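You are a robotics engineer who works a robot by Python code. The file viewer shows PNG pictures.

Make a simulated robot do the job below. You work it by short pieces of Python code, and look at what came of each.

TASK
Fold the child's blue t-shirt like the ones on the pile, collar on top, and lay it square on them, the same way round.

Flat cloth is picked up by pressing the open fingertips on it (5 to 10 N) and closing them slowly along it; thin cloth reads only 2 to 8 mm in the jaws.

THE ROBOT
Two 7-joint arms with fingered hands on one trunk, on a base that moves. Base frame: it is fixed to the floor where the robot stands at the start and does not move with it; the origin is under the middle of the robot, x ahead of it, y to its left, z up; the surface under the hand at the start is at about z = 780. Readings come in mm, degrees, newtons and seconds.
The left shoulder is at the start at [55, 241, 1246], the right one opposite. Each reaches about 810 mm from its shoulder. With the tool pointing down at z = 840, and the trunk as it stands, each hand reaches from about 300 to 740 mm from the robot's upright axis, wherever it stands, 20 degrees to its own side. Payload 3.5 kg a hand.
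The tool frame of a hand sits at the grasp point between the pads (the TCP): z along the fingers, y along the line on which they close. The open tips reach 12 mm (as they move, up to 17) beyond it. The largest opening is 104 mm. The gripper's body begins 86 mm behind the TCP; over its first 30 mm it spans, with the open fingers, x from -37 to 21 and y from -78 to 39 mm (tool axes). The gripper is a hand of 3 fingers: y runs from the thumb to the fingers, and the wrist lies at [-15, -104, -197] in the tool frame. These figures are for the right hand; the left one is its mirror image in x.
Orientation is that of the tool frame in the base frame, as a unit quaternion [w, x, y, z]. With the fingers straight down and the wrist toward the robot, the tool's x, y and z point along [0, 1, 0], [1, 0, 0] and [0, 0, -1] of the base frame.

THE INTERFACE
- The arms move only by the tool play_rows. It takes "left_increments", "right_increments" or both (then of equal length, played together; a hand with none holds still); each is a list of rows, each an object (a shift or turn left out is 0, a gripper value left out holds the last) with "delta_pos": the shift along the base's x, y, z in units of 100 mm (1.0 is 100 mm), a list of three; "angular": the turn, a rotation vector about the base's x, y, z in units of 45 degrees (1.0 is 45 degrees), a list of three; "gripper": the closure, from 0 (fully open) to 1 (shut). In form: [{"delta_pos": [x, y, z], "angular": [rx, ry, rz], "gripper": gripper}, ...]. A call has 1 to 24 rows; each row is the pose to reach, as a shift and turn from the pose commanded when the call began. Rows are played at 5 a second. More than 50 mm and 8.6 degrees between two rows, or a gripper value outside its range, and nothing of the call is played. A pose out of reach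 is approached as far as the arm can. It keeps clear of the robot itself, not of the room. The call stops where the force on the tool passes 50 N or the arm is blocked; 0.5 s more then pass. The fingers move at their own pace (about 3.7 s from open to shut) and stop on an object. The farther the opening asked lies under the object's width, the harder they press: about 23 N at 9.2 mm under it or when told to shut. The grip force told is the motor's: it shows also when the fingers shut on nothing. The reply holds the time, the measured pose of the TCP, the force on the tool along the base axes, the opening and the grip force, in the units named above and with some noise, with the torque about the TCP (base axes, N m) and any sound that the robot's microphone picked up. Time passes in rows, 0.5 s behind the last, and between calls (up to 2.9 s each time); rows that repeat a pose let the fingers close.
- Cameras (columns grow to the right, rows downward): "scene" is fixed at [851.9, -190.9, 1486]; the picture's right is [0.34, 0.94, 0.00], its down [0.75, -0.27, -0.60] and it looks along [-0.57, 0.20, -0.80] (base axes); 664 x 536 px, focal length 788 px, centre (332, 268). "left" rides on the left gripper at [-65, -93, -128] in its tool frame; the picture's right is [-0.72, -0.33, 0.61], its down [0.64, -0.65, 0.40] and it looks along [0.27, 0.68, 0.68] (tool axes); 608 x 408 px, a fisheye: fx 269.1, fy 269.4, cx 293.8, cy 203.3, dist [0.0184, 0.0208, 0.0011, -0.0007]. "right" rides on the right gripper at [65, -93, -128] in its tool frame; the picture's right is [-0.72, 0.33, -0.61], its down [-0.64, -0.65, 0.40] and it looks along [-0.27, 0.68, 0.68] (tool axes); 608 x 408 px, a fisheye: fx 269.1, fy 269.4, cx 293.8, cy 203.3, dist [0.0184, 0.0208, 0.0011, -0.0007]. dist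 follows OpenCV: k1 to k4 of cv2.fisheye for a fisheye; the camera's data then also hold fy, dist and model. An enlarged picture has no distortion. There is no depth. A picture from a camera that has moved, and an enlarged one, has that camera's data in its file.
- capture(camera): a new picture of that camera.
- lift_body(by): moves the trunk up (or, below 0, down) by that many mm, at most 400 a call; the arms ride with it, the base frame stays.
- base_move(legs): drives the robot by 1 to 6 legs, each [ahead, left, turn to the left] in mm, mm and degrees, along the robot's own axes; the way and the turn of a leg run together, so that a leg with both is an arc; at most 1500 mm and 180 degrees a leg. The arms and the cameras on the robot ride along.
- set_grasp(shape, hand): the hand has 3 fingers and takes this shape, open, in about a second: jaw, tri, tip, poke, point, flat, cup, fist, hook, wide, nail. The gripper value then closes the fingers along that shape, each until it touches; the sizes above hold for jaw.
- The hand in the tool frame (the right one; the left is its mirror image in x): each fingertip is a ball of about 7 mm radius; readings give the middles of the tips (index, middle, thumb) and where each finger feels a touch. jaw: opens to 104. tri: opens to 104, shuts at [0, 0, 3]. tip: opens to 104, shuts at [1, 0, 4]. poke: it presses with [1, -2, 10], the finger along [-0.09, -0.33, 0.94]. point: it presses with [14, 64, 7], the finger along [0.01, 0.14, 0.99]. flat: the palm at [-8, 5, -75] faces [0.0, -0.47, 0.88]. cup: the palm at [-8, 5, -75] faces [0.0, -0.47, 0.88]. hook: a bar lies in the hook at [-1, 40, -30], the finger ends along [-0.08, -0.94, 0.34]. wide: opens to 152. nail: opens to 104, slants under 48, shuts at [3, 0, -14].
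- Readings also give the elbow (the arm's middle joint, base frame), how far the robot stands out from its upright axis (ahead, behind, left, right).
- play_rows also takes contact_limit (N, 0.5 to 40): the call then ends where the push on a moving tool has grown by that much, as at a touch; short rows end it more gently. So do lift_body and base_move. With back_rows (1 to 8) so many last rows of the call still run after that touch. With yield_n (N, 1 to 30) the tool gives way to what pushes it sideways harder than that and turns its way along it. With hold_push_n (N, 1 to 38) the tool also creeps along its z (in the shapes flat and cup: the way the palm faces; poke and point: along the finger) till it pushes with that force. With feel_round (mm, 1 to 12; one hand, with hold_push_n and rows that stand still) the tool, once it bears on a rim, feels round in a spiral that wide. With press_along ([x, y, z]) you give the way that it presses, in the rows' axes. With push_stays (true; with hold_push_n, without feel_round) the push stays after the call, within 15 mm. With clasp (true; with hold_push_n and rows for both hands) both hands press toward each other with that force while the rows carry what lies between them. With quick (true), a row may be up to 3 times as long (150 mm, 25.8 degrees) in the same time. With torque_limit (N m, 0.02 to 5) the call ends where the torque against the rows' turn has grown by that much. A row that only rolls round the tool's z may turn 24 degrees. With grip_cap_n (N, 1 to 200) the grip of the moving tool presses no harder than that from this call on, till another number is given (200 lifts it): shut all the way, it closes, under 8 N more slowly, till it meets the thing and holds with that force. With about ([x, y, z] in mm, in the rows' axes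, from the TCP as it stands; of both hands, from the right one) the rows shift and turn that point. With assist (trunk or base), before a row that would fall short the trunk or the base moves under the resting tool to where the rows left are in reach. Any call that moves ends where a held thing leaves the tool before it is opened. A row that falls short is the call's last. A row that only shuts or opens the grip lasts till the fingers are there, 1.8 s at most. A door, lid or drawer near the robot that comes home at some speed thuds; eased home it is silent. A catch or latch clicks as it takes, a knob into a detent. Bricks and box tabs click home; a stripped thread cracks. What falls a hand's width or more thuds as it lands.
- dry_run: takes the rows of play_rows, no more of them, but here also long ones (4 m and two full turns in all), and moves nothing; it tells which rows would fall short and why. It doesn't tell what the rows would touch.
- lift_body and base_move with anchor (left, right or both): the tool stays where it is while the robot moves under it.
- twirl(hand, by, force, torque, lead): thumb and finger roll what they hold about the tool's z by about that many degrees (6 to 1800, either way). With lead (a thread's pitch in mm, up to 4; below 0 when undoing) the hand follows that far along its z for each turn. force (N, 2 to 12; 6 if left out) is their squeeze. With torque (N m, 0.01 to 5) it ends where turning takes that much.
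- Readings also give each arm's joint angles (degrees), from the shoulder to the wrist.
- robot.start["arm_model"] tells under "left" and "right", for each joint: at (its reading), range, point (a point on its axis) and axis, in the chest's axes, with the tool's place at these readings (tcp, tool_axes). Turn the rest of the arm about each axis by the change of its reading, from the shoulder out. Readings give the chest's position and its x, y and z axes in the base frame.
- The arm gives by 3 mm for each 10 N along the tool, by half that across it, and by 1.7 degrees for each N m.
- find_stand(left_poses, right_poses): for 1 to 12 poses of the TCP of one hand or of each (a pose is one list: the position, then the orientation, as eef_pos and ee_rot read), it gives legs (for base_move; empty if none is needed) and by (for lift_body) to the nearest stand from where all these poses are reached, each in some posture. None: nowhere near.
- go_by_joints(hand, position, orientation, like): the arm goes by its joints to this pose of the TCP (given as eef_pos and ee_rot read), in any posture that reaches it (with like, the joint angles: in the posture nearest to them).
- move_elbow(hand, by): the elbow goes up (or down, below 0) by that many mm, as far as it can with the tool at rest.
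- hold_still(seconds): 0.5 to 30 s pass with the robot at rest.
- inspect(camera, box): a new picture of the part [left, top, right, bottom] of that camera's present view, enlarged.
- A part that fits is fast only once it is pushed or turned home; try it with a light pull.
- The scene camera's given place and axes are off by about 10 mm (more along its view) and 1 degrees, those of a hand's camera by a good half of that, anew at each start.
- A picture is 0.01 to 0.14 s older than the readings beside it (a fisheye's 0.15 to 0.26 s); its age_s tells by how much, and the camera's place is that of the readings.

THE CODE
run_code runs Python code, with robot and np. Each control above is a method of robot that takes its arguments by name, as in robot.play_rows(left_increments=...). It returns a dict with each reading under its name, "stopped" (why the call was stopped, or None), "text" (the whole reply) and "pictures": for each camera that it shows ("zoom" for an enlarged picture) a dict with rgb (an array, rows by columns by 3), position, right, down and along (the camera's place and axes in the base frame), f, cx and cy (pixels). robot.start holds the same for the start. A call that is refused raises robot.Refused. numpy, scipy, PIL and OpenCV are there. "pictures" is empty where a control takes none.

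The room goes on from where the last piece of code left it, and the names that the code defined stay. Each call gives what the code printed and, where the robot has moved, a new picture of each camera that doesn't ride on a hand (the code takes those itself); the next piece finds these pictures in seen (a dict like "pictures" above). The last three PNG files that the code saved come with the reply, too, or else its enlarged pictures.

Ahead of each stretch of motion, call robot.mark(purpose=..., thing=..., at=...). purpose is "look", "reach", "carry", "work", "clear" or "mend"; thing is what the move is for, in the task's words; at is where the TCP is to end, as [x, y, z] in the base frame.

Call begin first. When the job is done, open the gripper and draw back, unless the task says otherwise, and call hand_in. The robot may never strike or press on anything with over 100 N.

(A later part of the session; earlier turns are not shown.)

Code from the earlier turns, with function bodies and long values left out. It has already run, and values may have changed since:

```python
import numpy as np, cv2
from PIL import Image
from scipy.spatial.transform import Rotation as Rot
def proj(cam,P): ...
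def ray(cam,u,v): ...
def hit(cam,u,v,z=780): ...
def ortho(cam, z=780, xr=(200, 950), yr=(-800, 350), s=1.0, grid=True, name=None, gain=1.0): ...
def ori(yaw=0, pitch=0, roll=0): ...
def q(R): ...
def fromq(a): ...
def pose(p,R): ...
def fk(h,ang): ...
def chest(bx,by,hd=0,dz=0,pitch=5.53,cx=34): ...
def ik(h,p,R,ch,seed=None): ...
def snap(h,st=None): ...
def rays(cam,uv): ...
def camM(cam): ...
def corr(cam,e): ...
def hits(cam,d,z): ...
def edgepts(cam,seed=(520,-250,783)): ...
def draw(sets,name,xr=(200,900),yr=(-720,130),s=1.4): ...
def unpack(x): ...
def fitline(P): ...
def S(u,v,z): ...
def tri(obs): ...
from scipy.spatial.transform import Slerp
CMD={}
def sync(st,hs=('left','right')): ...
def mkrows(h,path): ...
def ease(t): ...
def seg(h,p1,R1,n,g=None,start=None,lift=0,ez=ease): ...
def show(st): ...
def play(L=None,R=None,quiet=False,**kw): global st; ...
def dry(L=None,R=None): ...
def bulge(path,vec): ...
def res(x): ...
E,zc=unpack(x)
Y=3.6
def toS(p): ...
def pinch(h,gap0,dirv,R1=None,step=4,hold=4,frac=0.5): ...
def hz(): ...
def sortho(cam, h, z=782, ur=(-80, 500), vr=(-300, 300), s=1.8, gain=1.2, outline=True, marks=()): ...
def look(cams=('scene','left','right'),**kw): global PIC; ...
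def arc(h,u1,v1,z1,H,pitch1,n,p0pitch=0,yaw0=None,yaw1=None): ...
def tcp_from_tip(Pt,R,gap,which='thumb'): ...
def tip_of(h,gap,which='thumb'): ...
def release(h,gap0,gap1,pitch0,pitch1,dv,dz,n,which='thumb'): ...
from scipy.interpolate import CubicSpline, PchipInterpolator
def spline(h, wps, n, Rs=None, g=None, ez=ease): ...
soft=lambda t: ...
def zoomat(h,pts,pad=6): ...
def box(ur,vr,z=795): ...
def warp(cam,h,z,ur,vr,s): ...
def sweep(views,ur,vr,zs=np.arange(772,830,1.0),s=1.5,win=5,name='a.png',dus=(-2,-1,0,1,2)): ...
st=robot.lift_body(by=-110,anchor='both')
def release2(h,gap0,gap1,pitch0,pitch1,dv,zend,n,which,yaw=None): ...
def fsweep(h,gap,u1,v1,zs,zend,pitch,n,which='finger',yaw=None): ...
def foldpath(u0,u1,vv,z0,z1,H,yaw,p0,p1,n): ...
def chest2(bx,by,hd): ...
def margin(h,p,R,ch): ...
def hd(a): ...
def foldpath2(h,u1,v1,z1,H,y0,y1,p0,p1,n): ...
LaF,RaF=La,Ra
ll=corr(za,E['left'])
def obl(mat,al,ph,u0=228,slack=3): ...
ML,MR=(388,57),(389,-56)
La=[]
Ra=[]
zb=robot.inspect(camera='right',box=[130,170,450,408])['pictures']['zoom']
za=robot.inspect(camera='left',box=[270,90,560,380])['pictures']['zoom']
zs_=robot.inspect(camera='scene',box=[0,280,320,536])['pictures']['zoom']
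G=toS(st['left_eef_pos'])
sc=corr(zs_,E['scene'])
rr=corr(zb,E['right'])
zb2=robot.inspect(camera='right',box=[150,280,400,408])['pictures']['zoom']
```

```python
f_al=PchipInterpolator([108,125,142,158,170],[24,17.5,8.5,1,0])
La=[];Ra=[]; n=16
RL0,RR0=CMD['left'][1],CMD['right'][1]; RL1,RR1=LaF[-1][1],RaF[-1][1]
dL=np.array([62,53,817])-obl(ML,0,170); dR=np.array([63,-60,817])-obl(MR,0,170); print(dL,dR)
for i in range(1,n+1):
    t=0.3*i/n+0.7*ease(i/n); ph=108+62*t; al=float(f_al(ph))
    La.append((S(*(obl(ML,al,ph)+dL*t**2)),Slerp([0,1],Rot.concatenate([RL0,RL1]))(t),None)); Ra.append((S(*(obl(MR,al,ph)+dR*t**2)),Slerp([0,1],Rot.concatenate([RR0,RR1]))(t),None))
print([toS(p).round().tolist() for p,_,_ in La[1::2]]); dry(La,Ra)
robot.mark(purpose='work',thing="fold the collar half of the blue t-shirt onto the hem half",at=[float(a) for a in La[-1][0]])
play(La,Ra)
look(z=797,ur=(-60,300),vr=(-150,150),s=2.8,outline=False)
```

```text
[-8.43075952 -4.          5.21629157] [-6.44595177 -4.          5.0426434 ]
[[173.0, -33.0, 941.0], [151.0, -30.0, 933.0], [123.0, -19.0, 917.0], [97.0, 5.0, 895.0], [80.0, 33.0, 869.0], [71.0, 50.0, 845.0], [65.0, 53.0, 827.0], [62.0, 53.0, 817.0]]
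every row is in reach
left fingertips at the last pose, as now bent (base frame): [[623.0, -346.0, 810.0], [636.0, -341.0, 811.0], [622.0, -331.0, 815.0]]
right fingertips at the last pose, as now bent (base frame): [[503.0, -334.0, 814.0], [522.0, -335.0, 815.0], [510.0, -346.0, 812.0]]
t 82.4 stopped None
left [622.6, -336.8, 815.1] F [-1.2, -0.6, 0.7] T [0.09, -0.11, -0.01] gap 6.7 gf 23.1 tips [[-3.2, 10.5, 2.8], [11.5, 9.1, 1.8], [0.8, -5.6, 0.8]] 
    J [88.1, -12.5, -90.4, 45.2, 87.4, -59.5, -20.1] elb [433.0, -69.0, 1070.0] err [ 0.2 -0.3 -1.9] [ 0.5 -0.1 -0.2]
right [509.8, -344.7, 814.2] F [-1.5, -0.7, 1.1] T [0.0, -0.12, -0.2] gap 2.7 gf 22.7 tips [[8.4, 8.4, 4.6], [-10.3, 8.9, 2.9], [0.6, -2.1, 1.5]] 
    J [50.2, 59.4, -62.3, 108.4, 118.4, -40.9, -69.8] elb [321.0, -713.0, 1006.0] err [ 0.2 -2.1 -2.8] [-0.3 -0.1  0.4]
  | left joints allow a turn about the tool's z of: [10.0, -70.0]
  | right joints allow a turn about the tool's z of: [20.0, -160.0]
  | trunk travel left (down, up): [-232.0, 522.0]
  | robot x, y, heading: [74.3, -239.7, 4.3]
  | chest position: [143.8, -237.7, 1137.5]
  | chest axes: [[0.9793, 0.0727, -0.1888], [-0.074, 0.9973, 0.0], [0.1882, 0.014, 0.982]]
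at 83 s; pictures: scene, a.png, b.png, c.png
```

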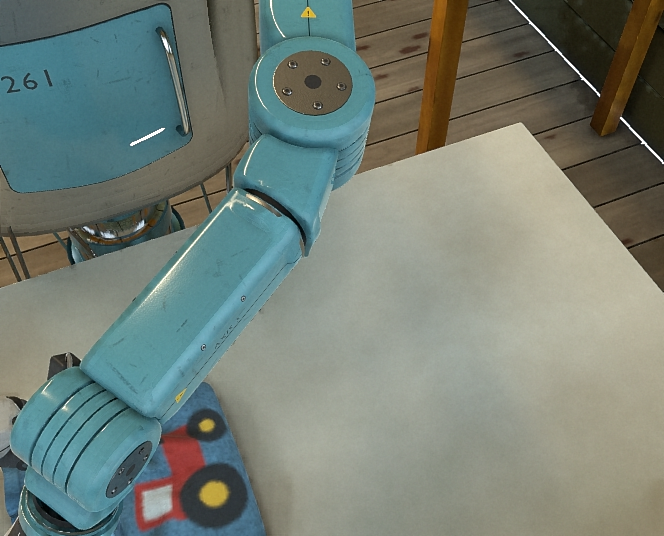

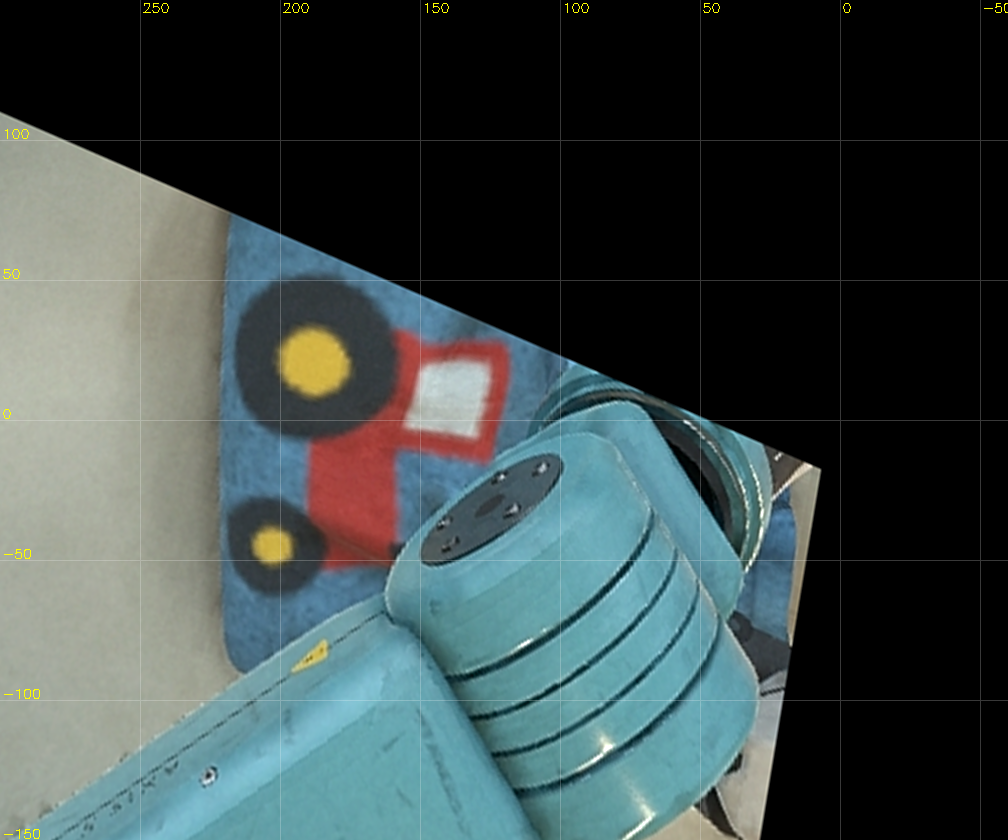

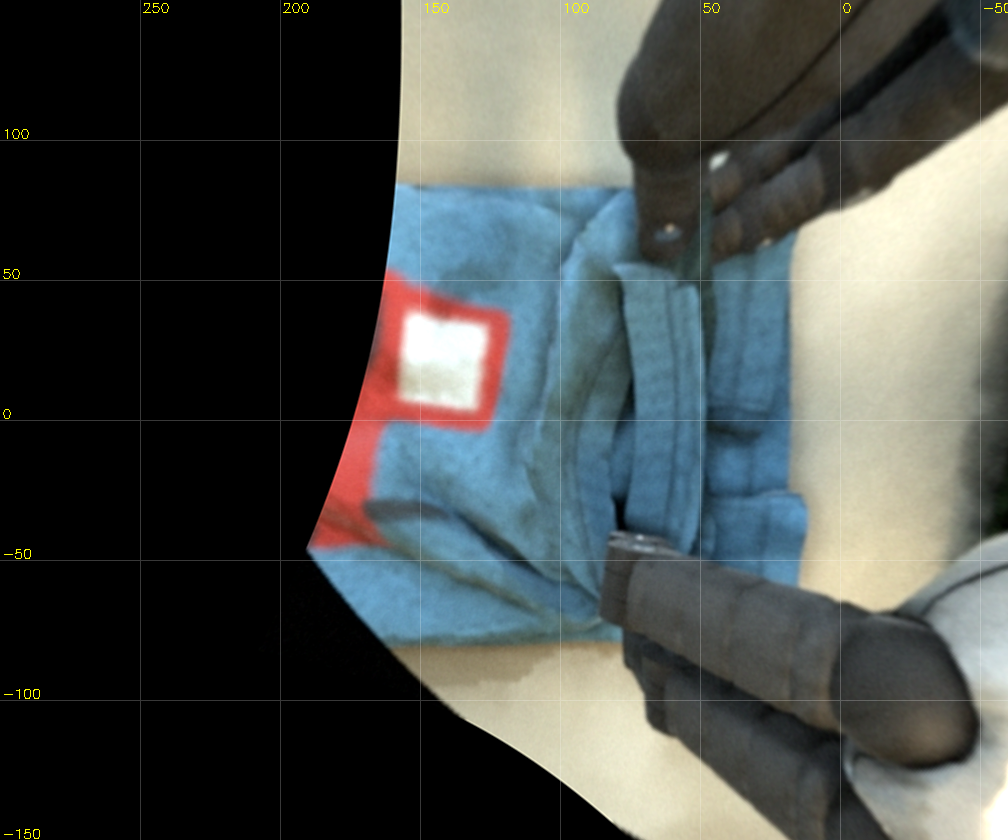

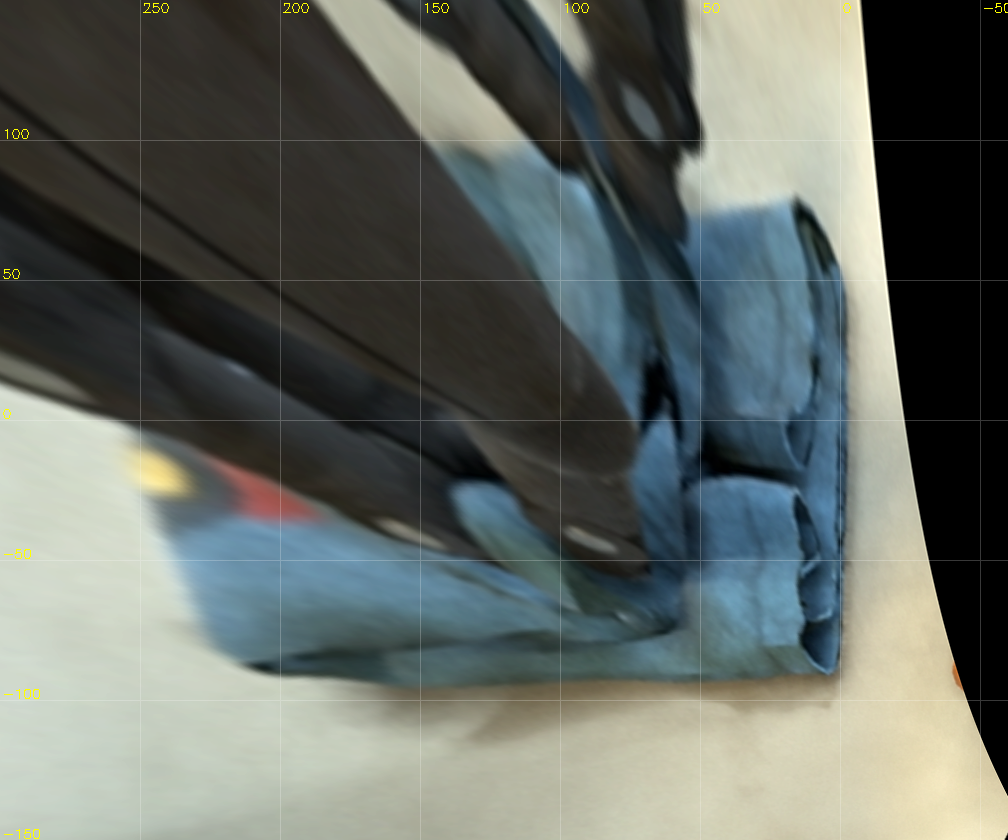

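```python
sync(st)
def release3(h,gap0,gap1,R1,zend,n,which,shift=(0,0,0)):
    T0=tip_of(h,gap0,which); out=[]; z0=T0[2]; sl=Slerp([0,1],Rot.concatenate([CMD[h][1],R1]))
    for i in range(1,n+1):
        t=max(0,(i-1)/(n-1)); gp=min(gap1,gap0+5.3*max(0,i-0.7)); R=sl(min(1,t*1.2))
        T=T0+np.array(shift)*ease(t); T[2]=z0+(zend-z0)*t+3*np.sin(np.pi*min(1,t*1.1))
        out.append((tcp_from_tip(T,R,gp,which),R,1-gap1/104))
    return out
La=release3('left',6,38,ori(Y-72,-3),819,8,'thumb'); Ra=release3('right',3,38,ori(Y+86,0),819,8,'finger')
dry(La,Ra)
robot.mark(purpose='work',thing="lay the collar end of the blue t-shirt flat",at=[float(a) for a in La[-1][0]])
play(La,Ra)
zl_=zoomat('left',box((0,150),(-90,90),805)); zr_=zoomat('right',box((0,150),(-90,90),805))
Image.fromarray(np.hstack([zl_['rgb'],zr_['rgb']])).save('c.png')
Image.fromarray(sortho(zl_,'left',z=808,ur=(-40,200),vr=(-120,120),s=3.5,outline=False,gain=1,marks=[toS(tip_of('left',38,'thumb'))[:2],toS(tip_of('right',38,'finger'))[:2]])).save('a.png')
Image.fromarray(sortho(zr_,'right',z=808,ur=(-40,200),vr=(-120,120),s=3.5,outline=False,gain=1)).save('b.png')
```

```text
every row is in reach
left fingertips at the last pose, as now bent (base frame): [[630.0, -361.0, 821.0], [643.0, -355.0, 822.0], [628.0, -346.0, 822.0]]
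right fingertips at the last pose, as now bent (base frame): [[502.0, -352.0, 818.0], [521.0, -353.0, 819.0], [510.0, -363.0, 821.0]]
t 85.3 stopped None
left [628.6, -351.0, 823.6] F [0.0, 0.0, 0.0] T [0.0, 0.0, 0.0] gap 38.9 gf 0.1 tips [[-5.7, 26.1, 3.4], [11.5, 25.5, 4.3], [0.0, -27.3, 3.2]] 
    J [85.3, -2.3, -89.6, 60.6, 84.4, -44.1, -12.9] elb [437.0, -16.0, 1054.0] err [-0.2 -0.1  0.2] [ 0.   0.2 -0. ]
right [510.0, -361.3, 821.7] F [-0.2, -0.8, -0.2] T [0.13, -0.05, 0.0] gap 38.3 gf 0.1 tips [[6.7, 25.4, 3.9], [-11.1, 26.4, 2.8], [-0.1, -27.3, 3.9]] 
    J [68.0, 55.6, -72.5, 114.5, 90.1, -56.2, -35.4] elb [365.0, -696.0, 1037.0] err [ 0.1  0.4 -0.3] [ 0.5  0.1 -0.1]
  | left joints allow a turn about the tool's z of: [30.0, -60.0]
  | right joints allow a turn about the tool's z of: [110.0, -90.0]
  | trunk travel left (down, up): [-232.0, 522.0]
  | robot x, y, heading: [74.3, -239.7, 4.3]
  | chest position: [143.6, -237.9, 1138.3]
  | chest axes: [[0.9795, 0.0727, -0.188], [-0.074, 0.9973, 0.0001], [0.1875, 0.0138, 0.9822]]
at 85 s; pictures: scene, c.png, a.png, b.png
```

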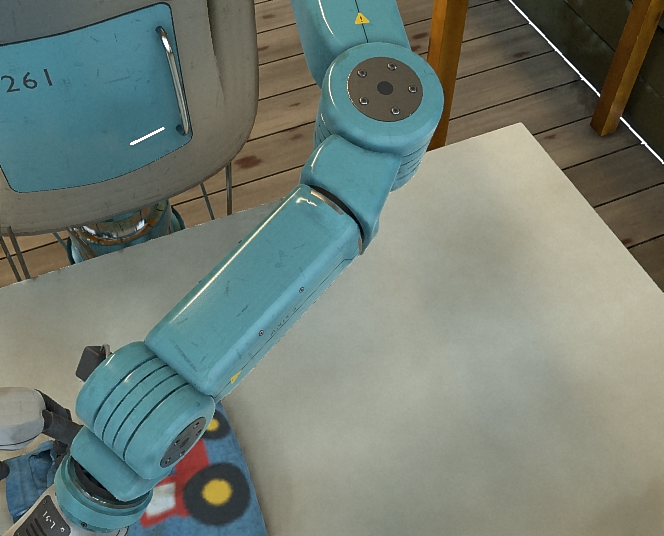

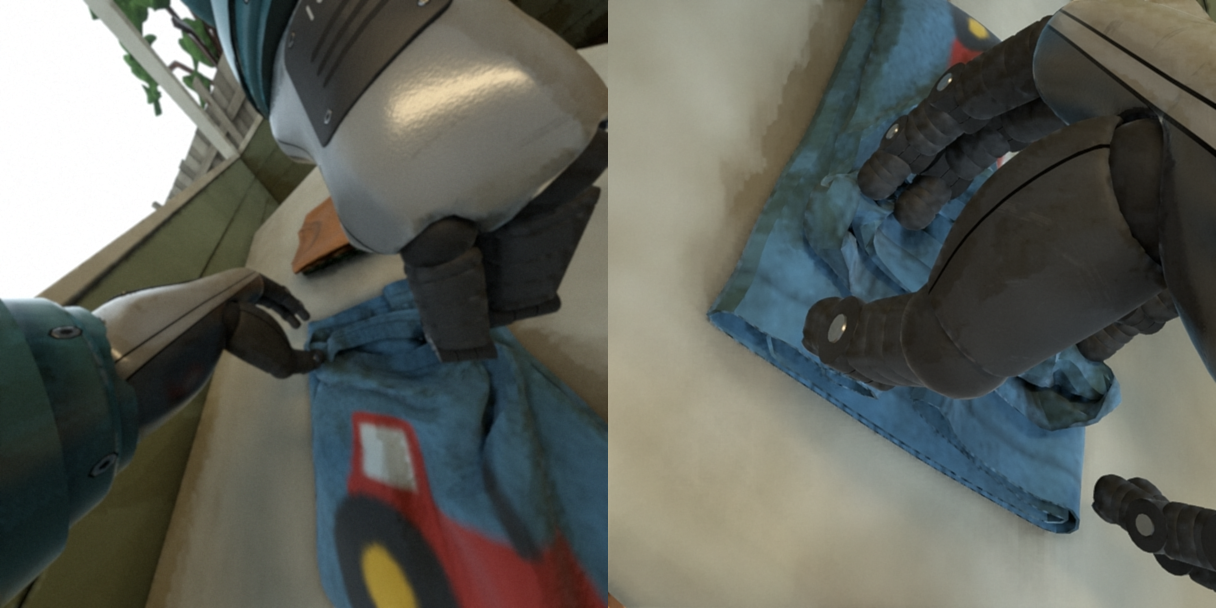

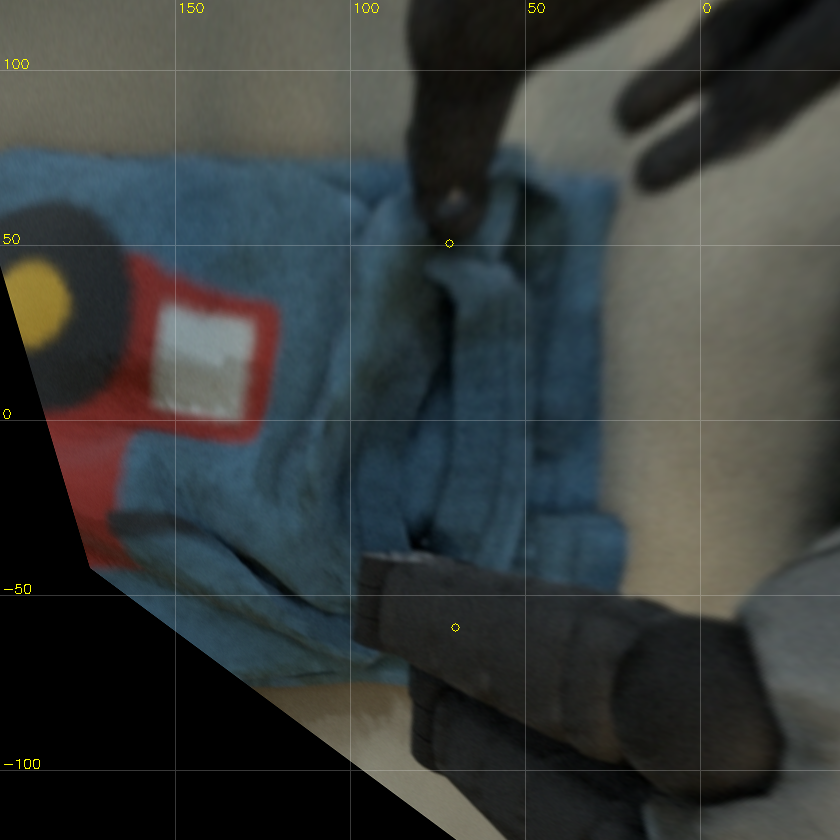

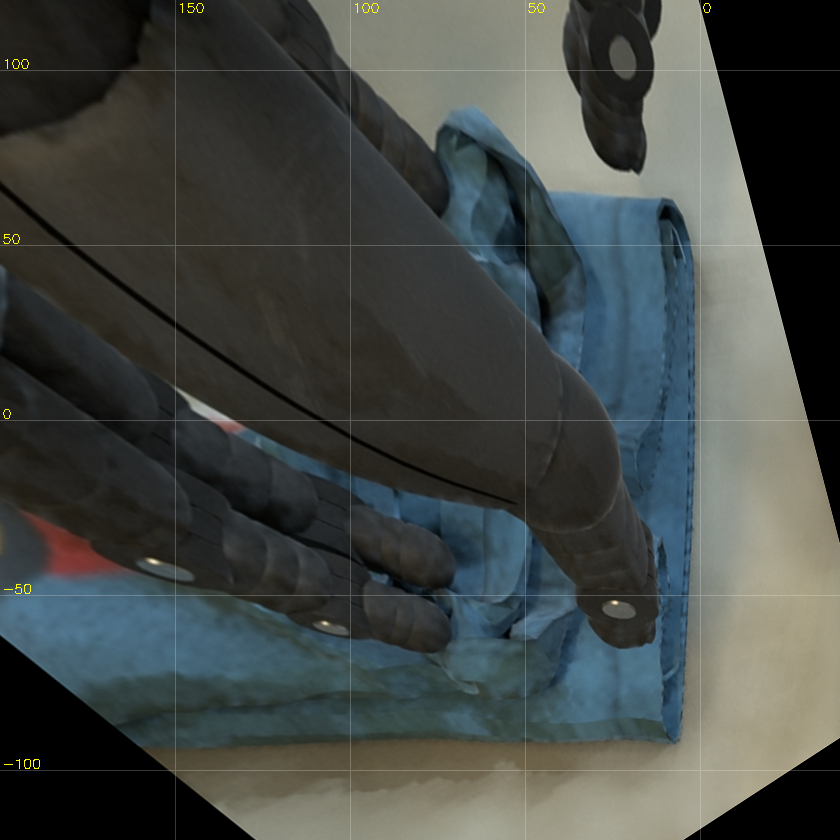

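```python
def tipsweep(h,gap,which,wps,R1,n,ez=soft,rf=1.0):
    P=np.array([toS(tip_of(h,gap,which))]+wps,float); d=np.r_[0,np.cumsum(np.linalg.norm(np.diff(P,axis=0),axis=1)**0.7)]; d/=d[-1]
    cs=PchipInterpolator(d,P); sl=Slerp([0,1],Rot.concatenate([CMD[h][1],R1])); out=[]
    for i in range(1,n+1):
        t=ez(i/n); R=sl(min(1,t*rf)); out.append((tcp_from_tip(S(*cs(t)),R,gap,which),R,None))
    return out
La=tipsweep('left',38,'thumb',[(84,52,817),(82,52,810.5),(45,54,810),(8,56,810),(-12,57,820),(-18,57,840)],ori(Y-58,-12),20)
Ra=tipsweep('right',38,'finger',[(82,-55,817),(80,-54,810.5),(45,-54,810),(8,-54,810),(-12,-54,820),(-18,-54,840)],ori(Y+86,10),20,rf=2)
dry(La,Ra)
```

```text
every row is in reach
left fingertips at the last pose, as now bent (base frame): [[657.0, -461.0, 850.0], [670.0, -451.0, 850.0], [631.0, -415.0, 840.0]]
right fingertips at the last pose, as now bent (base frame): [[515.0, -423.0, 839.0], [532.0, -423.0, 840.0], [520.0, -475.0, 849.0]]
at 86 s; pictures: scene
```

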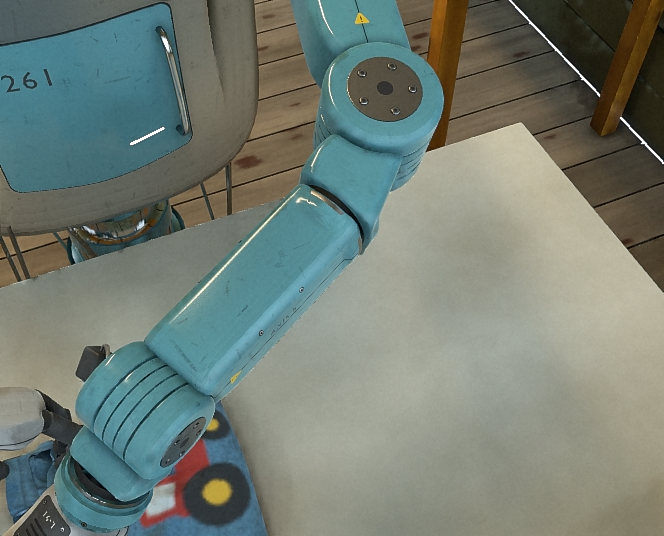

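```python
def body_pts(h,p,R,gap=40):
    sx=1 if h=='right' else -1; g=gap/2+7
    chains=[([(0,g,0),(0,g+16,-35),(-5,g+8,-70),(-8,15,-100)],[9,16,20,26]),([(0,-g,0),(0,-g-14,-30),(-5,-50,-70),(-8,-50,-100)],[8,11,20,26]),
            ([(-8,-15,-105),(-12,-60,-150),(-15,-104,-197)],[32,38,42]),([(65,-93,-128),(25,-80,-150)],[22,8])]
    P=[];r=[]
    for c,rad in chains:
        c=np.array(c,float); c[:,0]*=sx
        for i in range(len(c)-1):
            for t in np.linspace(0,1,5): P.append(c[i]*(1-t)+c[i+1]*t); r.append(rad[i]*(1-t)+rad[i+1]*t)
    return np.array(p)+R.apply(np.array(P)),np.array(r)
def clear(La,Ra,gap=40):
    o=[]
    for (p,R,_),(p2,R2,_) in zip(La,Ra):
        A,ra=body_pts('left',p,R,gap); B,rb=body_pts('right',p2,R2,gap)
        o.append(int((np.linalg.norm(A[:,None]-B[None],axis=2)-ra[:,None]-rb[None]).min()))
    return o
print('now',clear([CMD['left']+[0]],[CMD['right']+[0]])); print(clear(La,Ra))
La=tipsweep('left',38,'thumb',[(84,52,817),(82,52,810.5),(45,54,810),(8,56,810),(-10,57,820),(-14,57,838)],ori(Y-66,-13),20,rf=1.5)
Ra=tipsweep('right',38,'finger',[(82,-55,817),(80,-54,810.5),(45,-54,810),(8,-54,810),(-14,-56,824),(-30,-70,850)],ori(Y+86,4),20,rf=2)
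print(clear(La,Ra)); dry(La,Ra)
```

```text
now [22]
[20, 19, 17, 14, 12, 9, 6, 3, 0, -2, -3, -3, -4, -5, -6, -6, -7, -7, -8, -8]
[21, 20, 20, 21, 20, 22, 23, 23, 23, 23, 24, 24, 23, 22, 20, 21, 23, 25, 28, 30]
every row is in reach
left fingertips at the last pose, as now bent (base frame): [[650.0, -460.0, 849.0], [665.0, -452.0, 849.0], [631.0, -411.0, 838.0]]
right fingertips at the last pose, as now bent (base frame): [[500.0, -436.0, 849.0], [517.0, -436.0, 850.0], [505.0, -489.0, 853.0]]
at 86 s; pictures: scene
```

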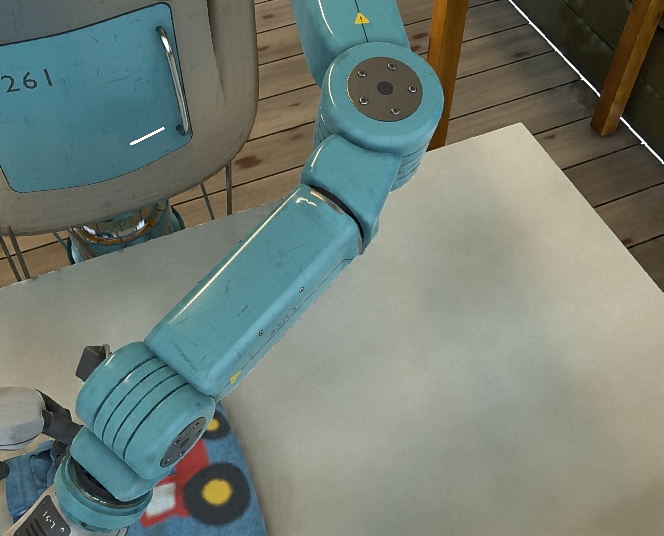

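```python
play(La,Ra)
zl_=zoomat('left',box((-20,130),(-90,90),805)); zr_=zoomat('right',box((-20,230),(-90,90),805))
l=snap('left'); r=snap('right')
Image.fromarray(np.hstack([zl_['rgb'],zr_['rgb']])).save('c.png')
Image.fromarray(sortho(zl_,'left',z=802,ur=(-60,250),vr=(-120,120),s=3.2,outline=False,gain=1.1)).save('a.png')
Image.fromarray(sortho(zr_,'right',z=802,ur=(-60,250),vr=(-120,120),s=3.2,outline=False,gain=1.1)).save('b.png')
```

```text
t 89.9 stopped None
left [642.4, -433.8, 847.0] F [0.3, -0.1, 0.0] T [0.01, 0.05, 0.0] gap 38.9 gf 0.0 tips [[-5.7, 26.1, 3.4], [11.5, 25.5, 4.3], [0.0, -27.3, 3.2]] 
    J [83.8, -12.9, -87.6, 50.8, 76.7, -34.3, -4.1] elb [427.0, -71.0, 1051.0] err [-0.2  0.2  0.2] [-0.4  0.4  0.1]
right [505.9, -461.5, 855.0] F [0.4, -0.1, 0.1] T [0.01, 0.03, 0.02] gap 38.3 gf 0.1 tips [[6.7, 25.4, 3.9], [-11.1, 26.4, 2.8], [-0.1, -27.3, 3.9]] 
    J [70.2, 70.7, -69.1, 116.4, 101.3, -62.4, -47.5] elb [314.0, -743.0, 1080.0] err [0.7 0.3 0.2] [ 0.4 -0.3 -0.2]
  | left joints allow a turn about the tool's z of: [0.0, 0.0]
  | right joints allow a turn about the tool's z of: [160.0, -130.0]
  | trunk travel left (down, up): [-232.0, 522.0]
  | robot x, y, heading: [74.3, -239.7, 4.3]
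  | chest position: [143.6, -237.7, 1138.2]
  | chest axes: [[0.9794, 0.0727, -0.1882], [-0.074, 0.9973, 0.0], [0.1876, 0.0139, 0.9821]]
at 90 s; pictures: scene, c.png, a.png, b.png
```

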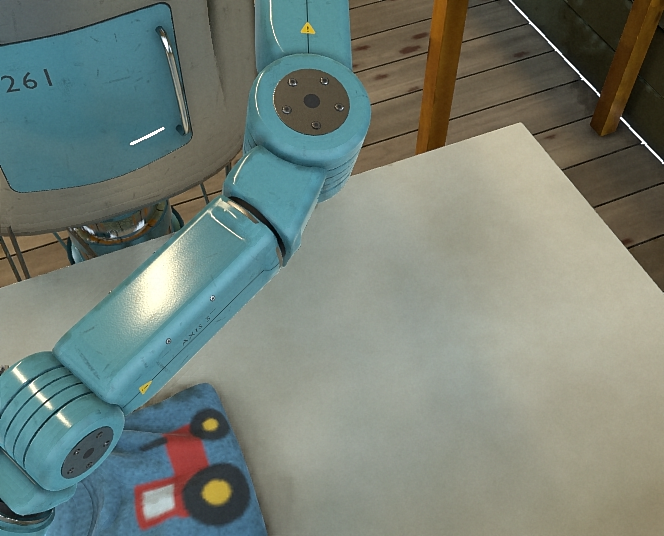

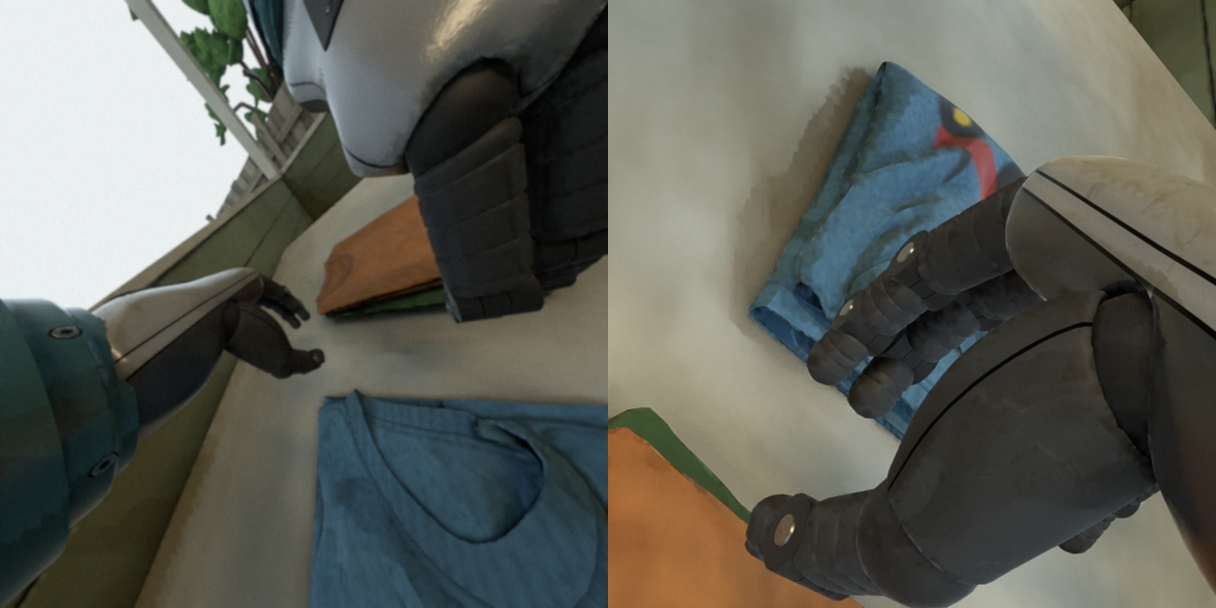

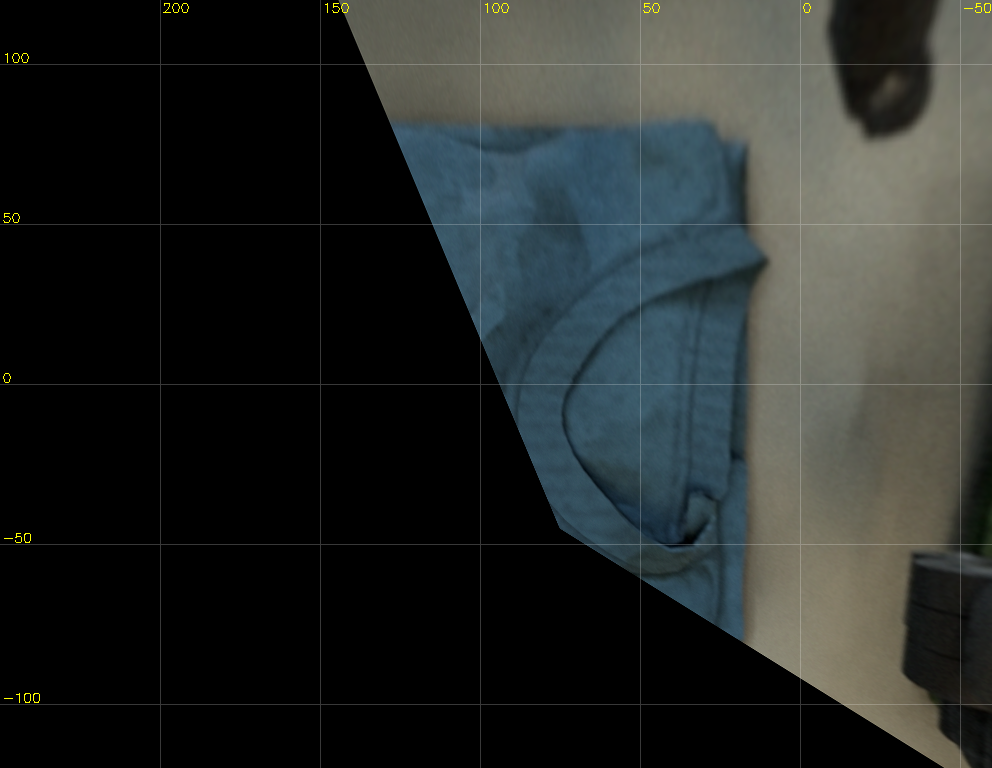

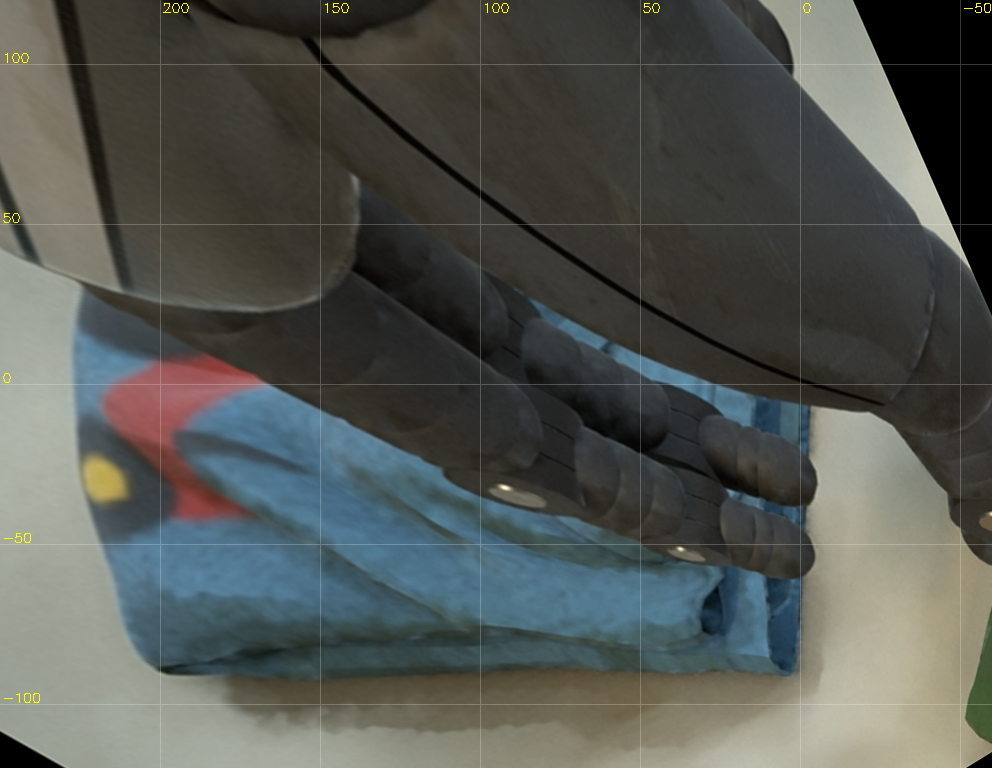

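```python
sync(st)
TOE=22; GP=44; G6=1-GP/104
RLp=ori(Y-90-TOE,-9); RRp=ori(Y-90+TOE,-9)
pL=tcp_from_tip(S(228,66,815),RLp,GP); pR=tcp_from_tip(S(229,-70,815),RRp,GP); print(toS(pL),toS(pR))
def yawpath(P,y0,y1,p0,p1,ez):
    n=len(P); return [(p,ori(Y+y0+(y1-y0)*ez((i+1)/n),p0+(p1-p0)*ez((i+1)/n)),g) for i,(p,_,g) in enumerate(P)]
vs=lambda t:0.65*t+0.35*ease(t)
La=yawpath(spline('left',[S(30,75,868),S(150,70,862),pL],24,g=G6,ez=lambda t:ease(min(1,t*1.15))),-66,-90-TOE,-13,-9,lambda t:ease(min(1,t*1.3)))
Ra=yawpath(spline('right',[S(-10,-70,872),S(130,-62,862),pR],24,g=G6,ez=ease),86,-90+TOE,4,-9,vs)
print(clear(La,Ra)); dry(La,Ra)
fin=[(tcp_from_tip(tip,ori(Y-90+s*TOE,-17),14,'finger'),ori(Y-90+s*TOE,-17),1) for tip,s in((pL+RLp.apply([0,29,3]),-1),(pR+RRp.apply([0,29,3]),1))]
print(clear([fin[0]],[fin[1]],14),toS(fin[0][0]),toS(fin[1][0]))
```

```text
[201.87783873  55.44596177 822.49966451] [202.87783873 -59.44596177 822.49966451]
[31, 34, 40, 49, 59, 70, 78, 80, 77, 71, 64, 59, 54, 50, 47, 44, 43, 43, 43, 44, 46, 49, 43, 34]
every row is in reach
left fingertips at the last pose, as now bent (base frame): [[603.0, -220.0, 823.0], [619.0, -225.0, 823.0], [625.0, -172.0, 815.0]]
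right fingertips at the last pose, as now bent (base frame): [[518.0, -224.0, 822.0], [502.0, -231.0, 823.0], [490.0, -179.0, 815.0]]
[33] [188.11204799  49.88422129 822.84890937] [189.11204799 -53.88422129 822.84890937]
at 90 s; pictures: scene
```

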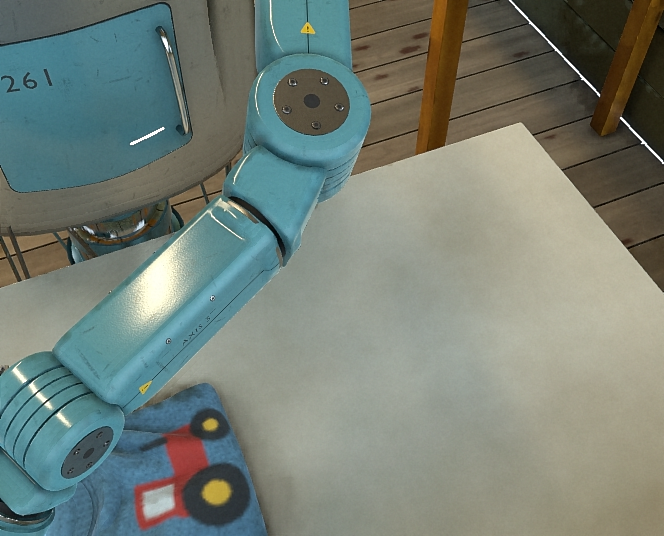

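```python
pL[2]+=6; pR[2]+=6
La=yawpath(spline('left',[S(30,75,868),S(160,70,866),pL],24,g=G6,ez=lambda t:ease(min(1,t*1.15))),-66,-90-TOE,-13,-9,lambda t:ease(min(1,t*1.3)))
Ra=yawpath(spline('right',[S(-10,-70,872),S(145,-62,866),pR],24,g=G6,ez=ease),86,-90+TOE,4,-9,vs)
robot.mark(purpose='reach',thing="folded blue t-shirt, fold end",at=[float(a) for a in pL])
play(La,Ra)
look(z=800,ur=(-60,290),vr=(-130,130),s=3,outline=False,marks=[toS(tip_of(h,44,w))[:2] for h in('left','right') for w in('thumb','finger')])
```

```text
t 95.1 stopped None
left [616.2, -196.8, 828.7] F [0.3, 0.3, 0.3] T [0.0, 0.05, -0.01] gap 44.5 gf 0.0 tips [[-6.3, 28.7, 4.3], [11.0, 28.9, 2.8], [-0.4, -30.0, 2.7]] 
    J [80.8, 11.8, -75.3, 51.7, 114.0, -75.5, -82.3] elb [427.0, 59.0, 1038.0] err [ 0.1 -0.   0.2] [-0.3 -0.2  0.2]
right [501.2, -202.8, 828.8] F [0.9, -0.4, -0.8] T [0.0, 0.06, -0.03] gap 43.4 gf 0.2 tips [[5.8, 29.2, 4.6], [-11.4, 28.5, 4.8], [-0.2, -29.9, 2.7]] 
    J [95.8, -14.9, -110.0, 81.3, 76.9, -115.5, 165.8] elb [455.0, -352.0, 1100.0] err [-0.1  0.2  0.3] [ 0.2 -0.2 -0.2]
  | left joints allow a turn about the tool's z of: [10.0, -110.0]
  | right joints allow a turn about the tool's z of: [10.0, -150.0]
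  | trunk travel left (down, up): [-232.0, 522.0]
  | robot x, y, heading: [74.3, -239.7, 4.3]
  | chest position: [143.4, -237.6, 1138.3]
  | chest axes: [[0.9795, 0.0727, -0.1879], [-0.074, 0.9973, -0.0001], [0.1873, 0.014, 0.9822]]
at 95 s; pictures: scene, a.png, b.png, c.png
```

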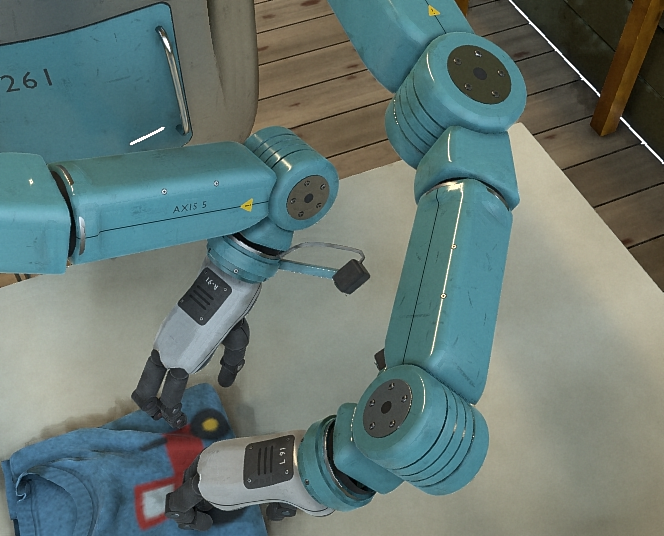

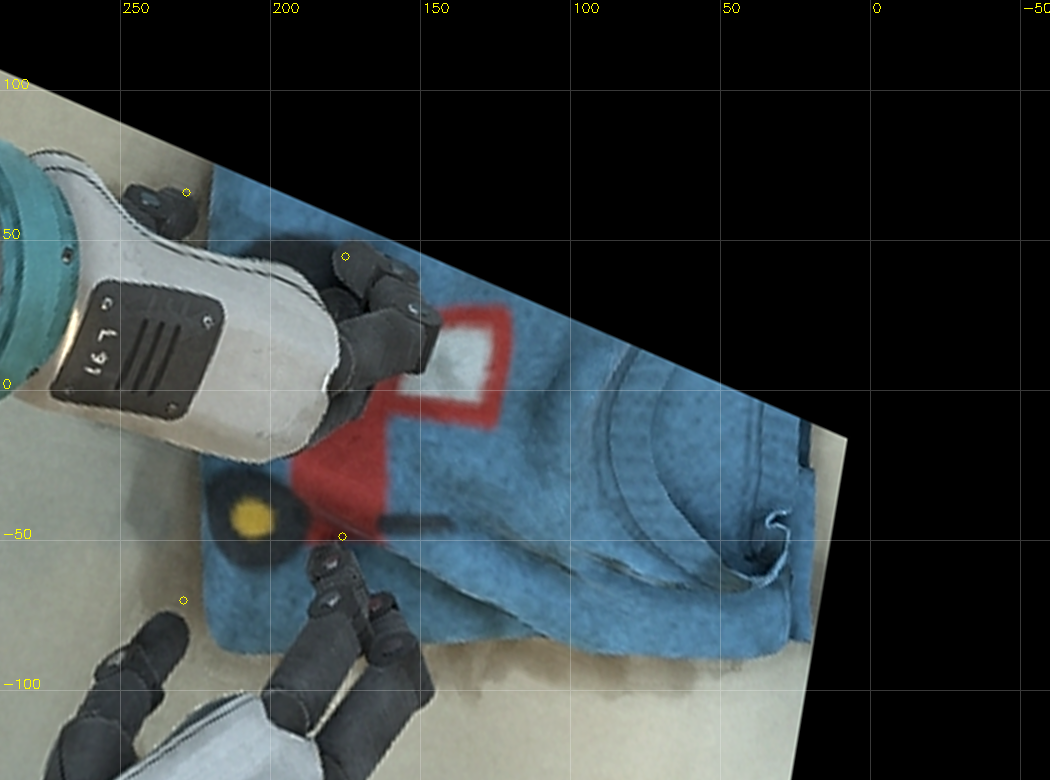

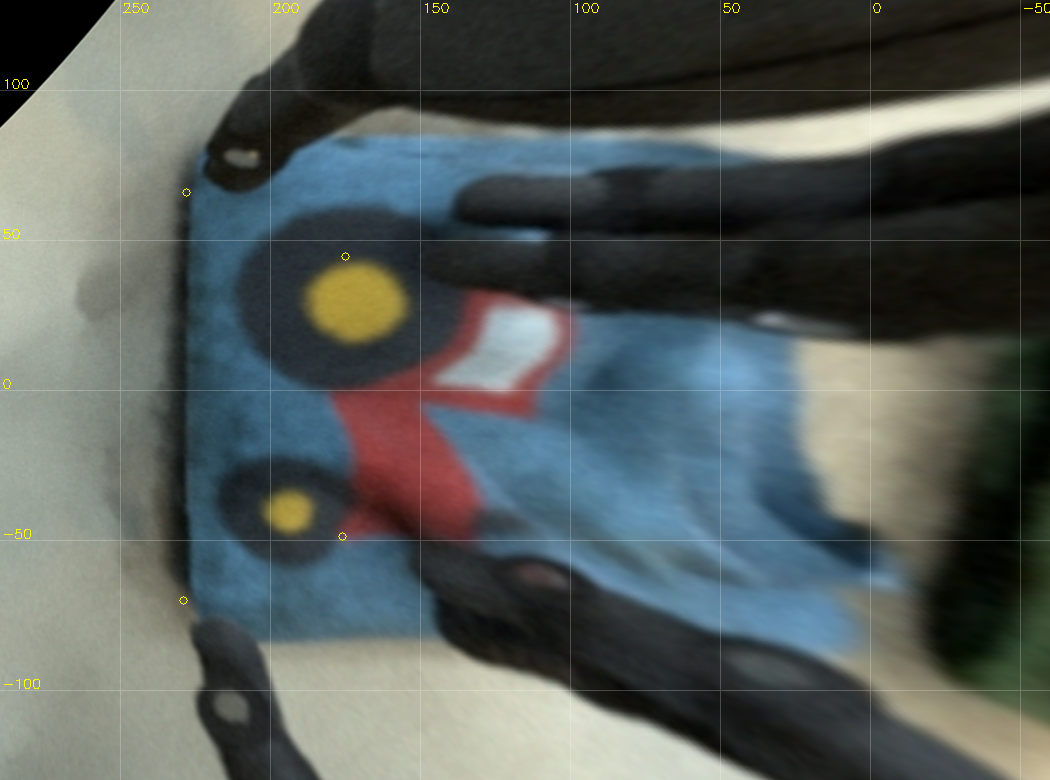

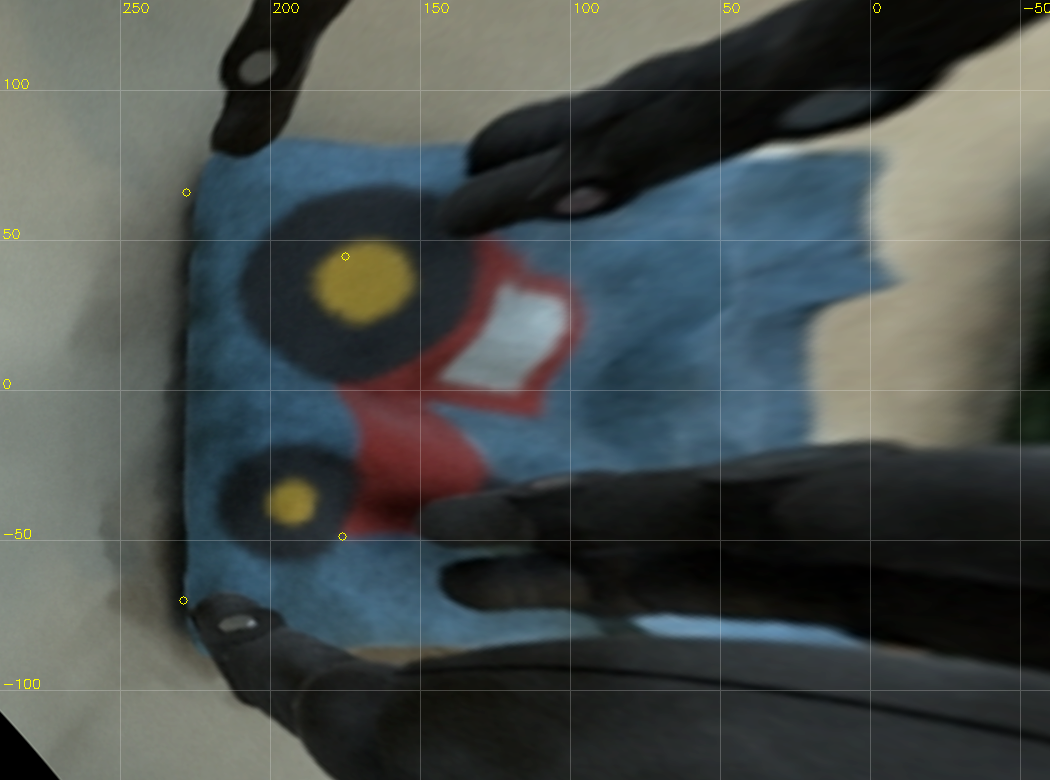

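```python
zs_=zoomat('scene',box((10,230),(-95,80),805)); zl_=zoomat('left',box((60,225),(-90,85),808)); zr_=zoomat('right',box((60,225),(-90,85),808))
Hm,C=sweep([('scene',zs_),('left',zl_)],(0,240),(-100,100),zs=np.arange(780,835,1.0),name='a.png')
Hm,C=sweep([('scene',zs_),('right',zr_)],(0,240),(-100,100),zs=np.arange(780,835,1.0),name='b.png')
Image.fromarray(np.hstack([zl_['rgb'],zr_['rgb']])).save('c.png')
def pk(s,u,v,z,pitch,toe=TOE): return (S(u,v,z),ori(Y-90+s*toe,pitch),None)
Lp=[pk(-1,203,55,810,-9),pk(-1,203,55,795,-9),pk(-1,189,50,795,-16),pk(-1,185,50,830,-16),pk(-1,160,50,900,-16),pk(-1,110,50,980,-16)]
Rp=[pk(1,204,-58,810,-9),pk(1,204,-58,795,-9),pk(1,190,-53,795,-16),pk(1,186,-53,830,-16),pk(1,161,-53,900,-16),pk(1,111,-53,980,-16)]
dry(Lp,Rp)
```

```text
every row is in reach
left fingertips at the last pose, as now bent (base frame): [[602.0, -314.0, 984.0], [618.0, -319.0, 985.0], [626.0, -262.0, 969.0]]
right fingertips at the last pose, as now bent (base frame): [[531.0, -318.0, 984.0], [516.0, -325.0, 984.0], [501.0, -269.0, 969.0]]
at 95 s; pictures: scene, a.png, b.png, c.png
```

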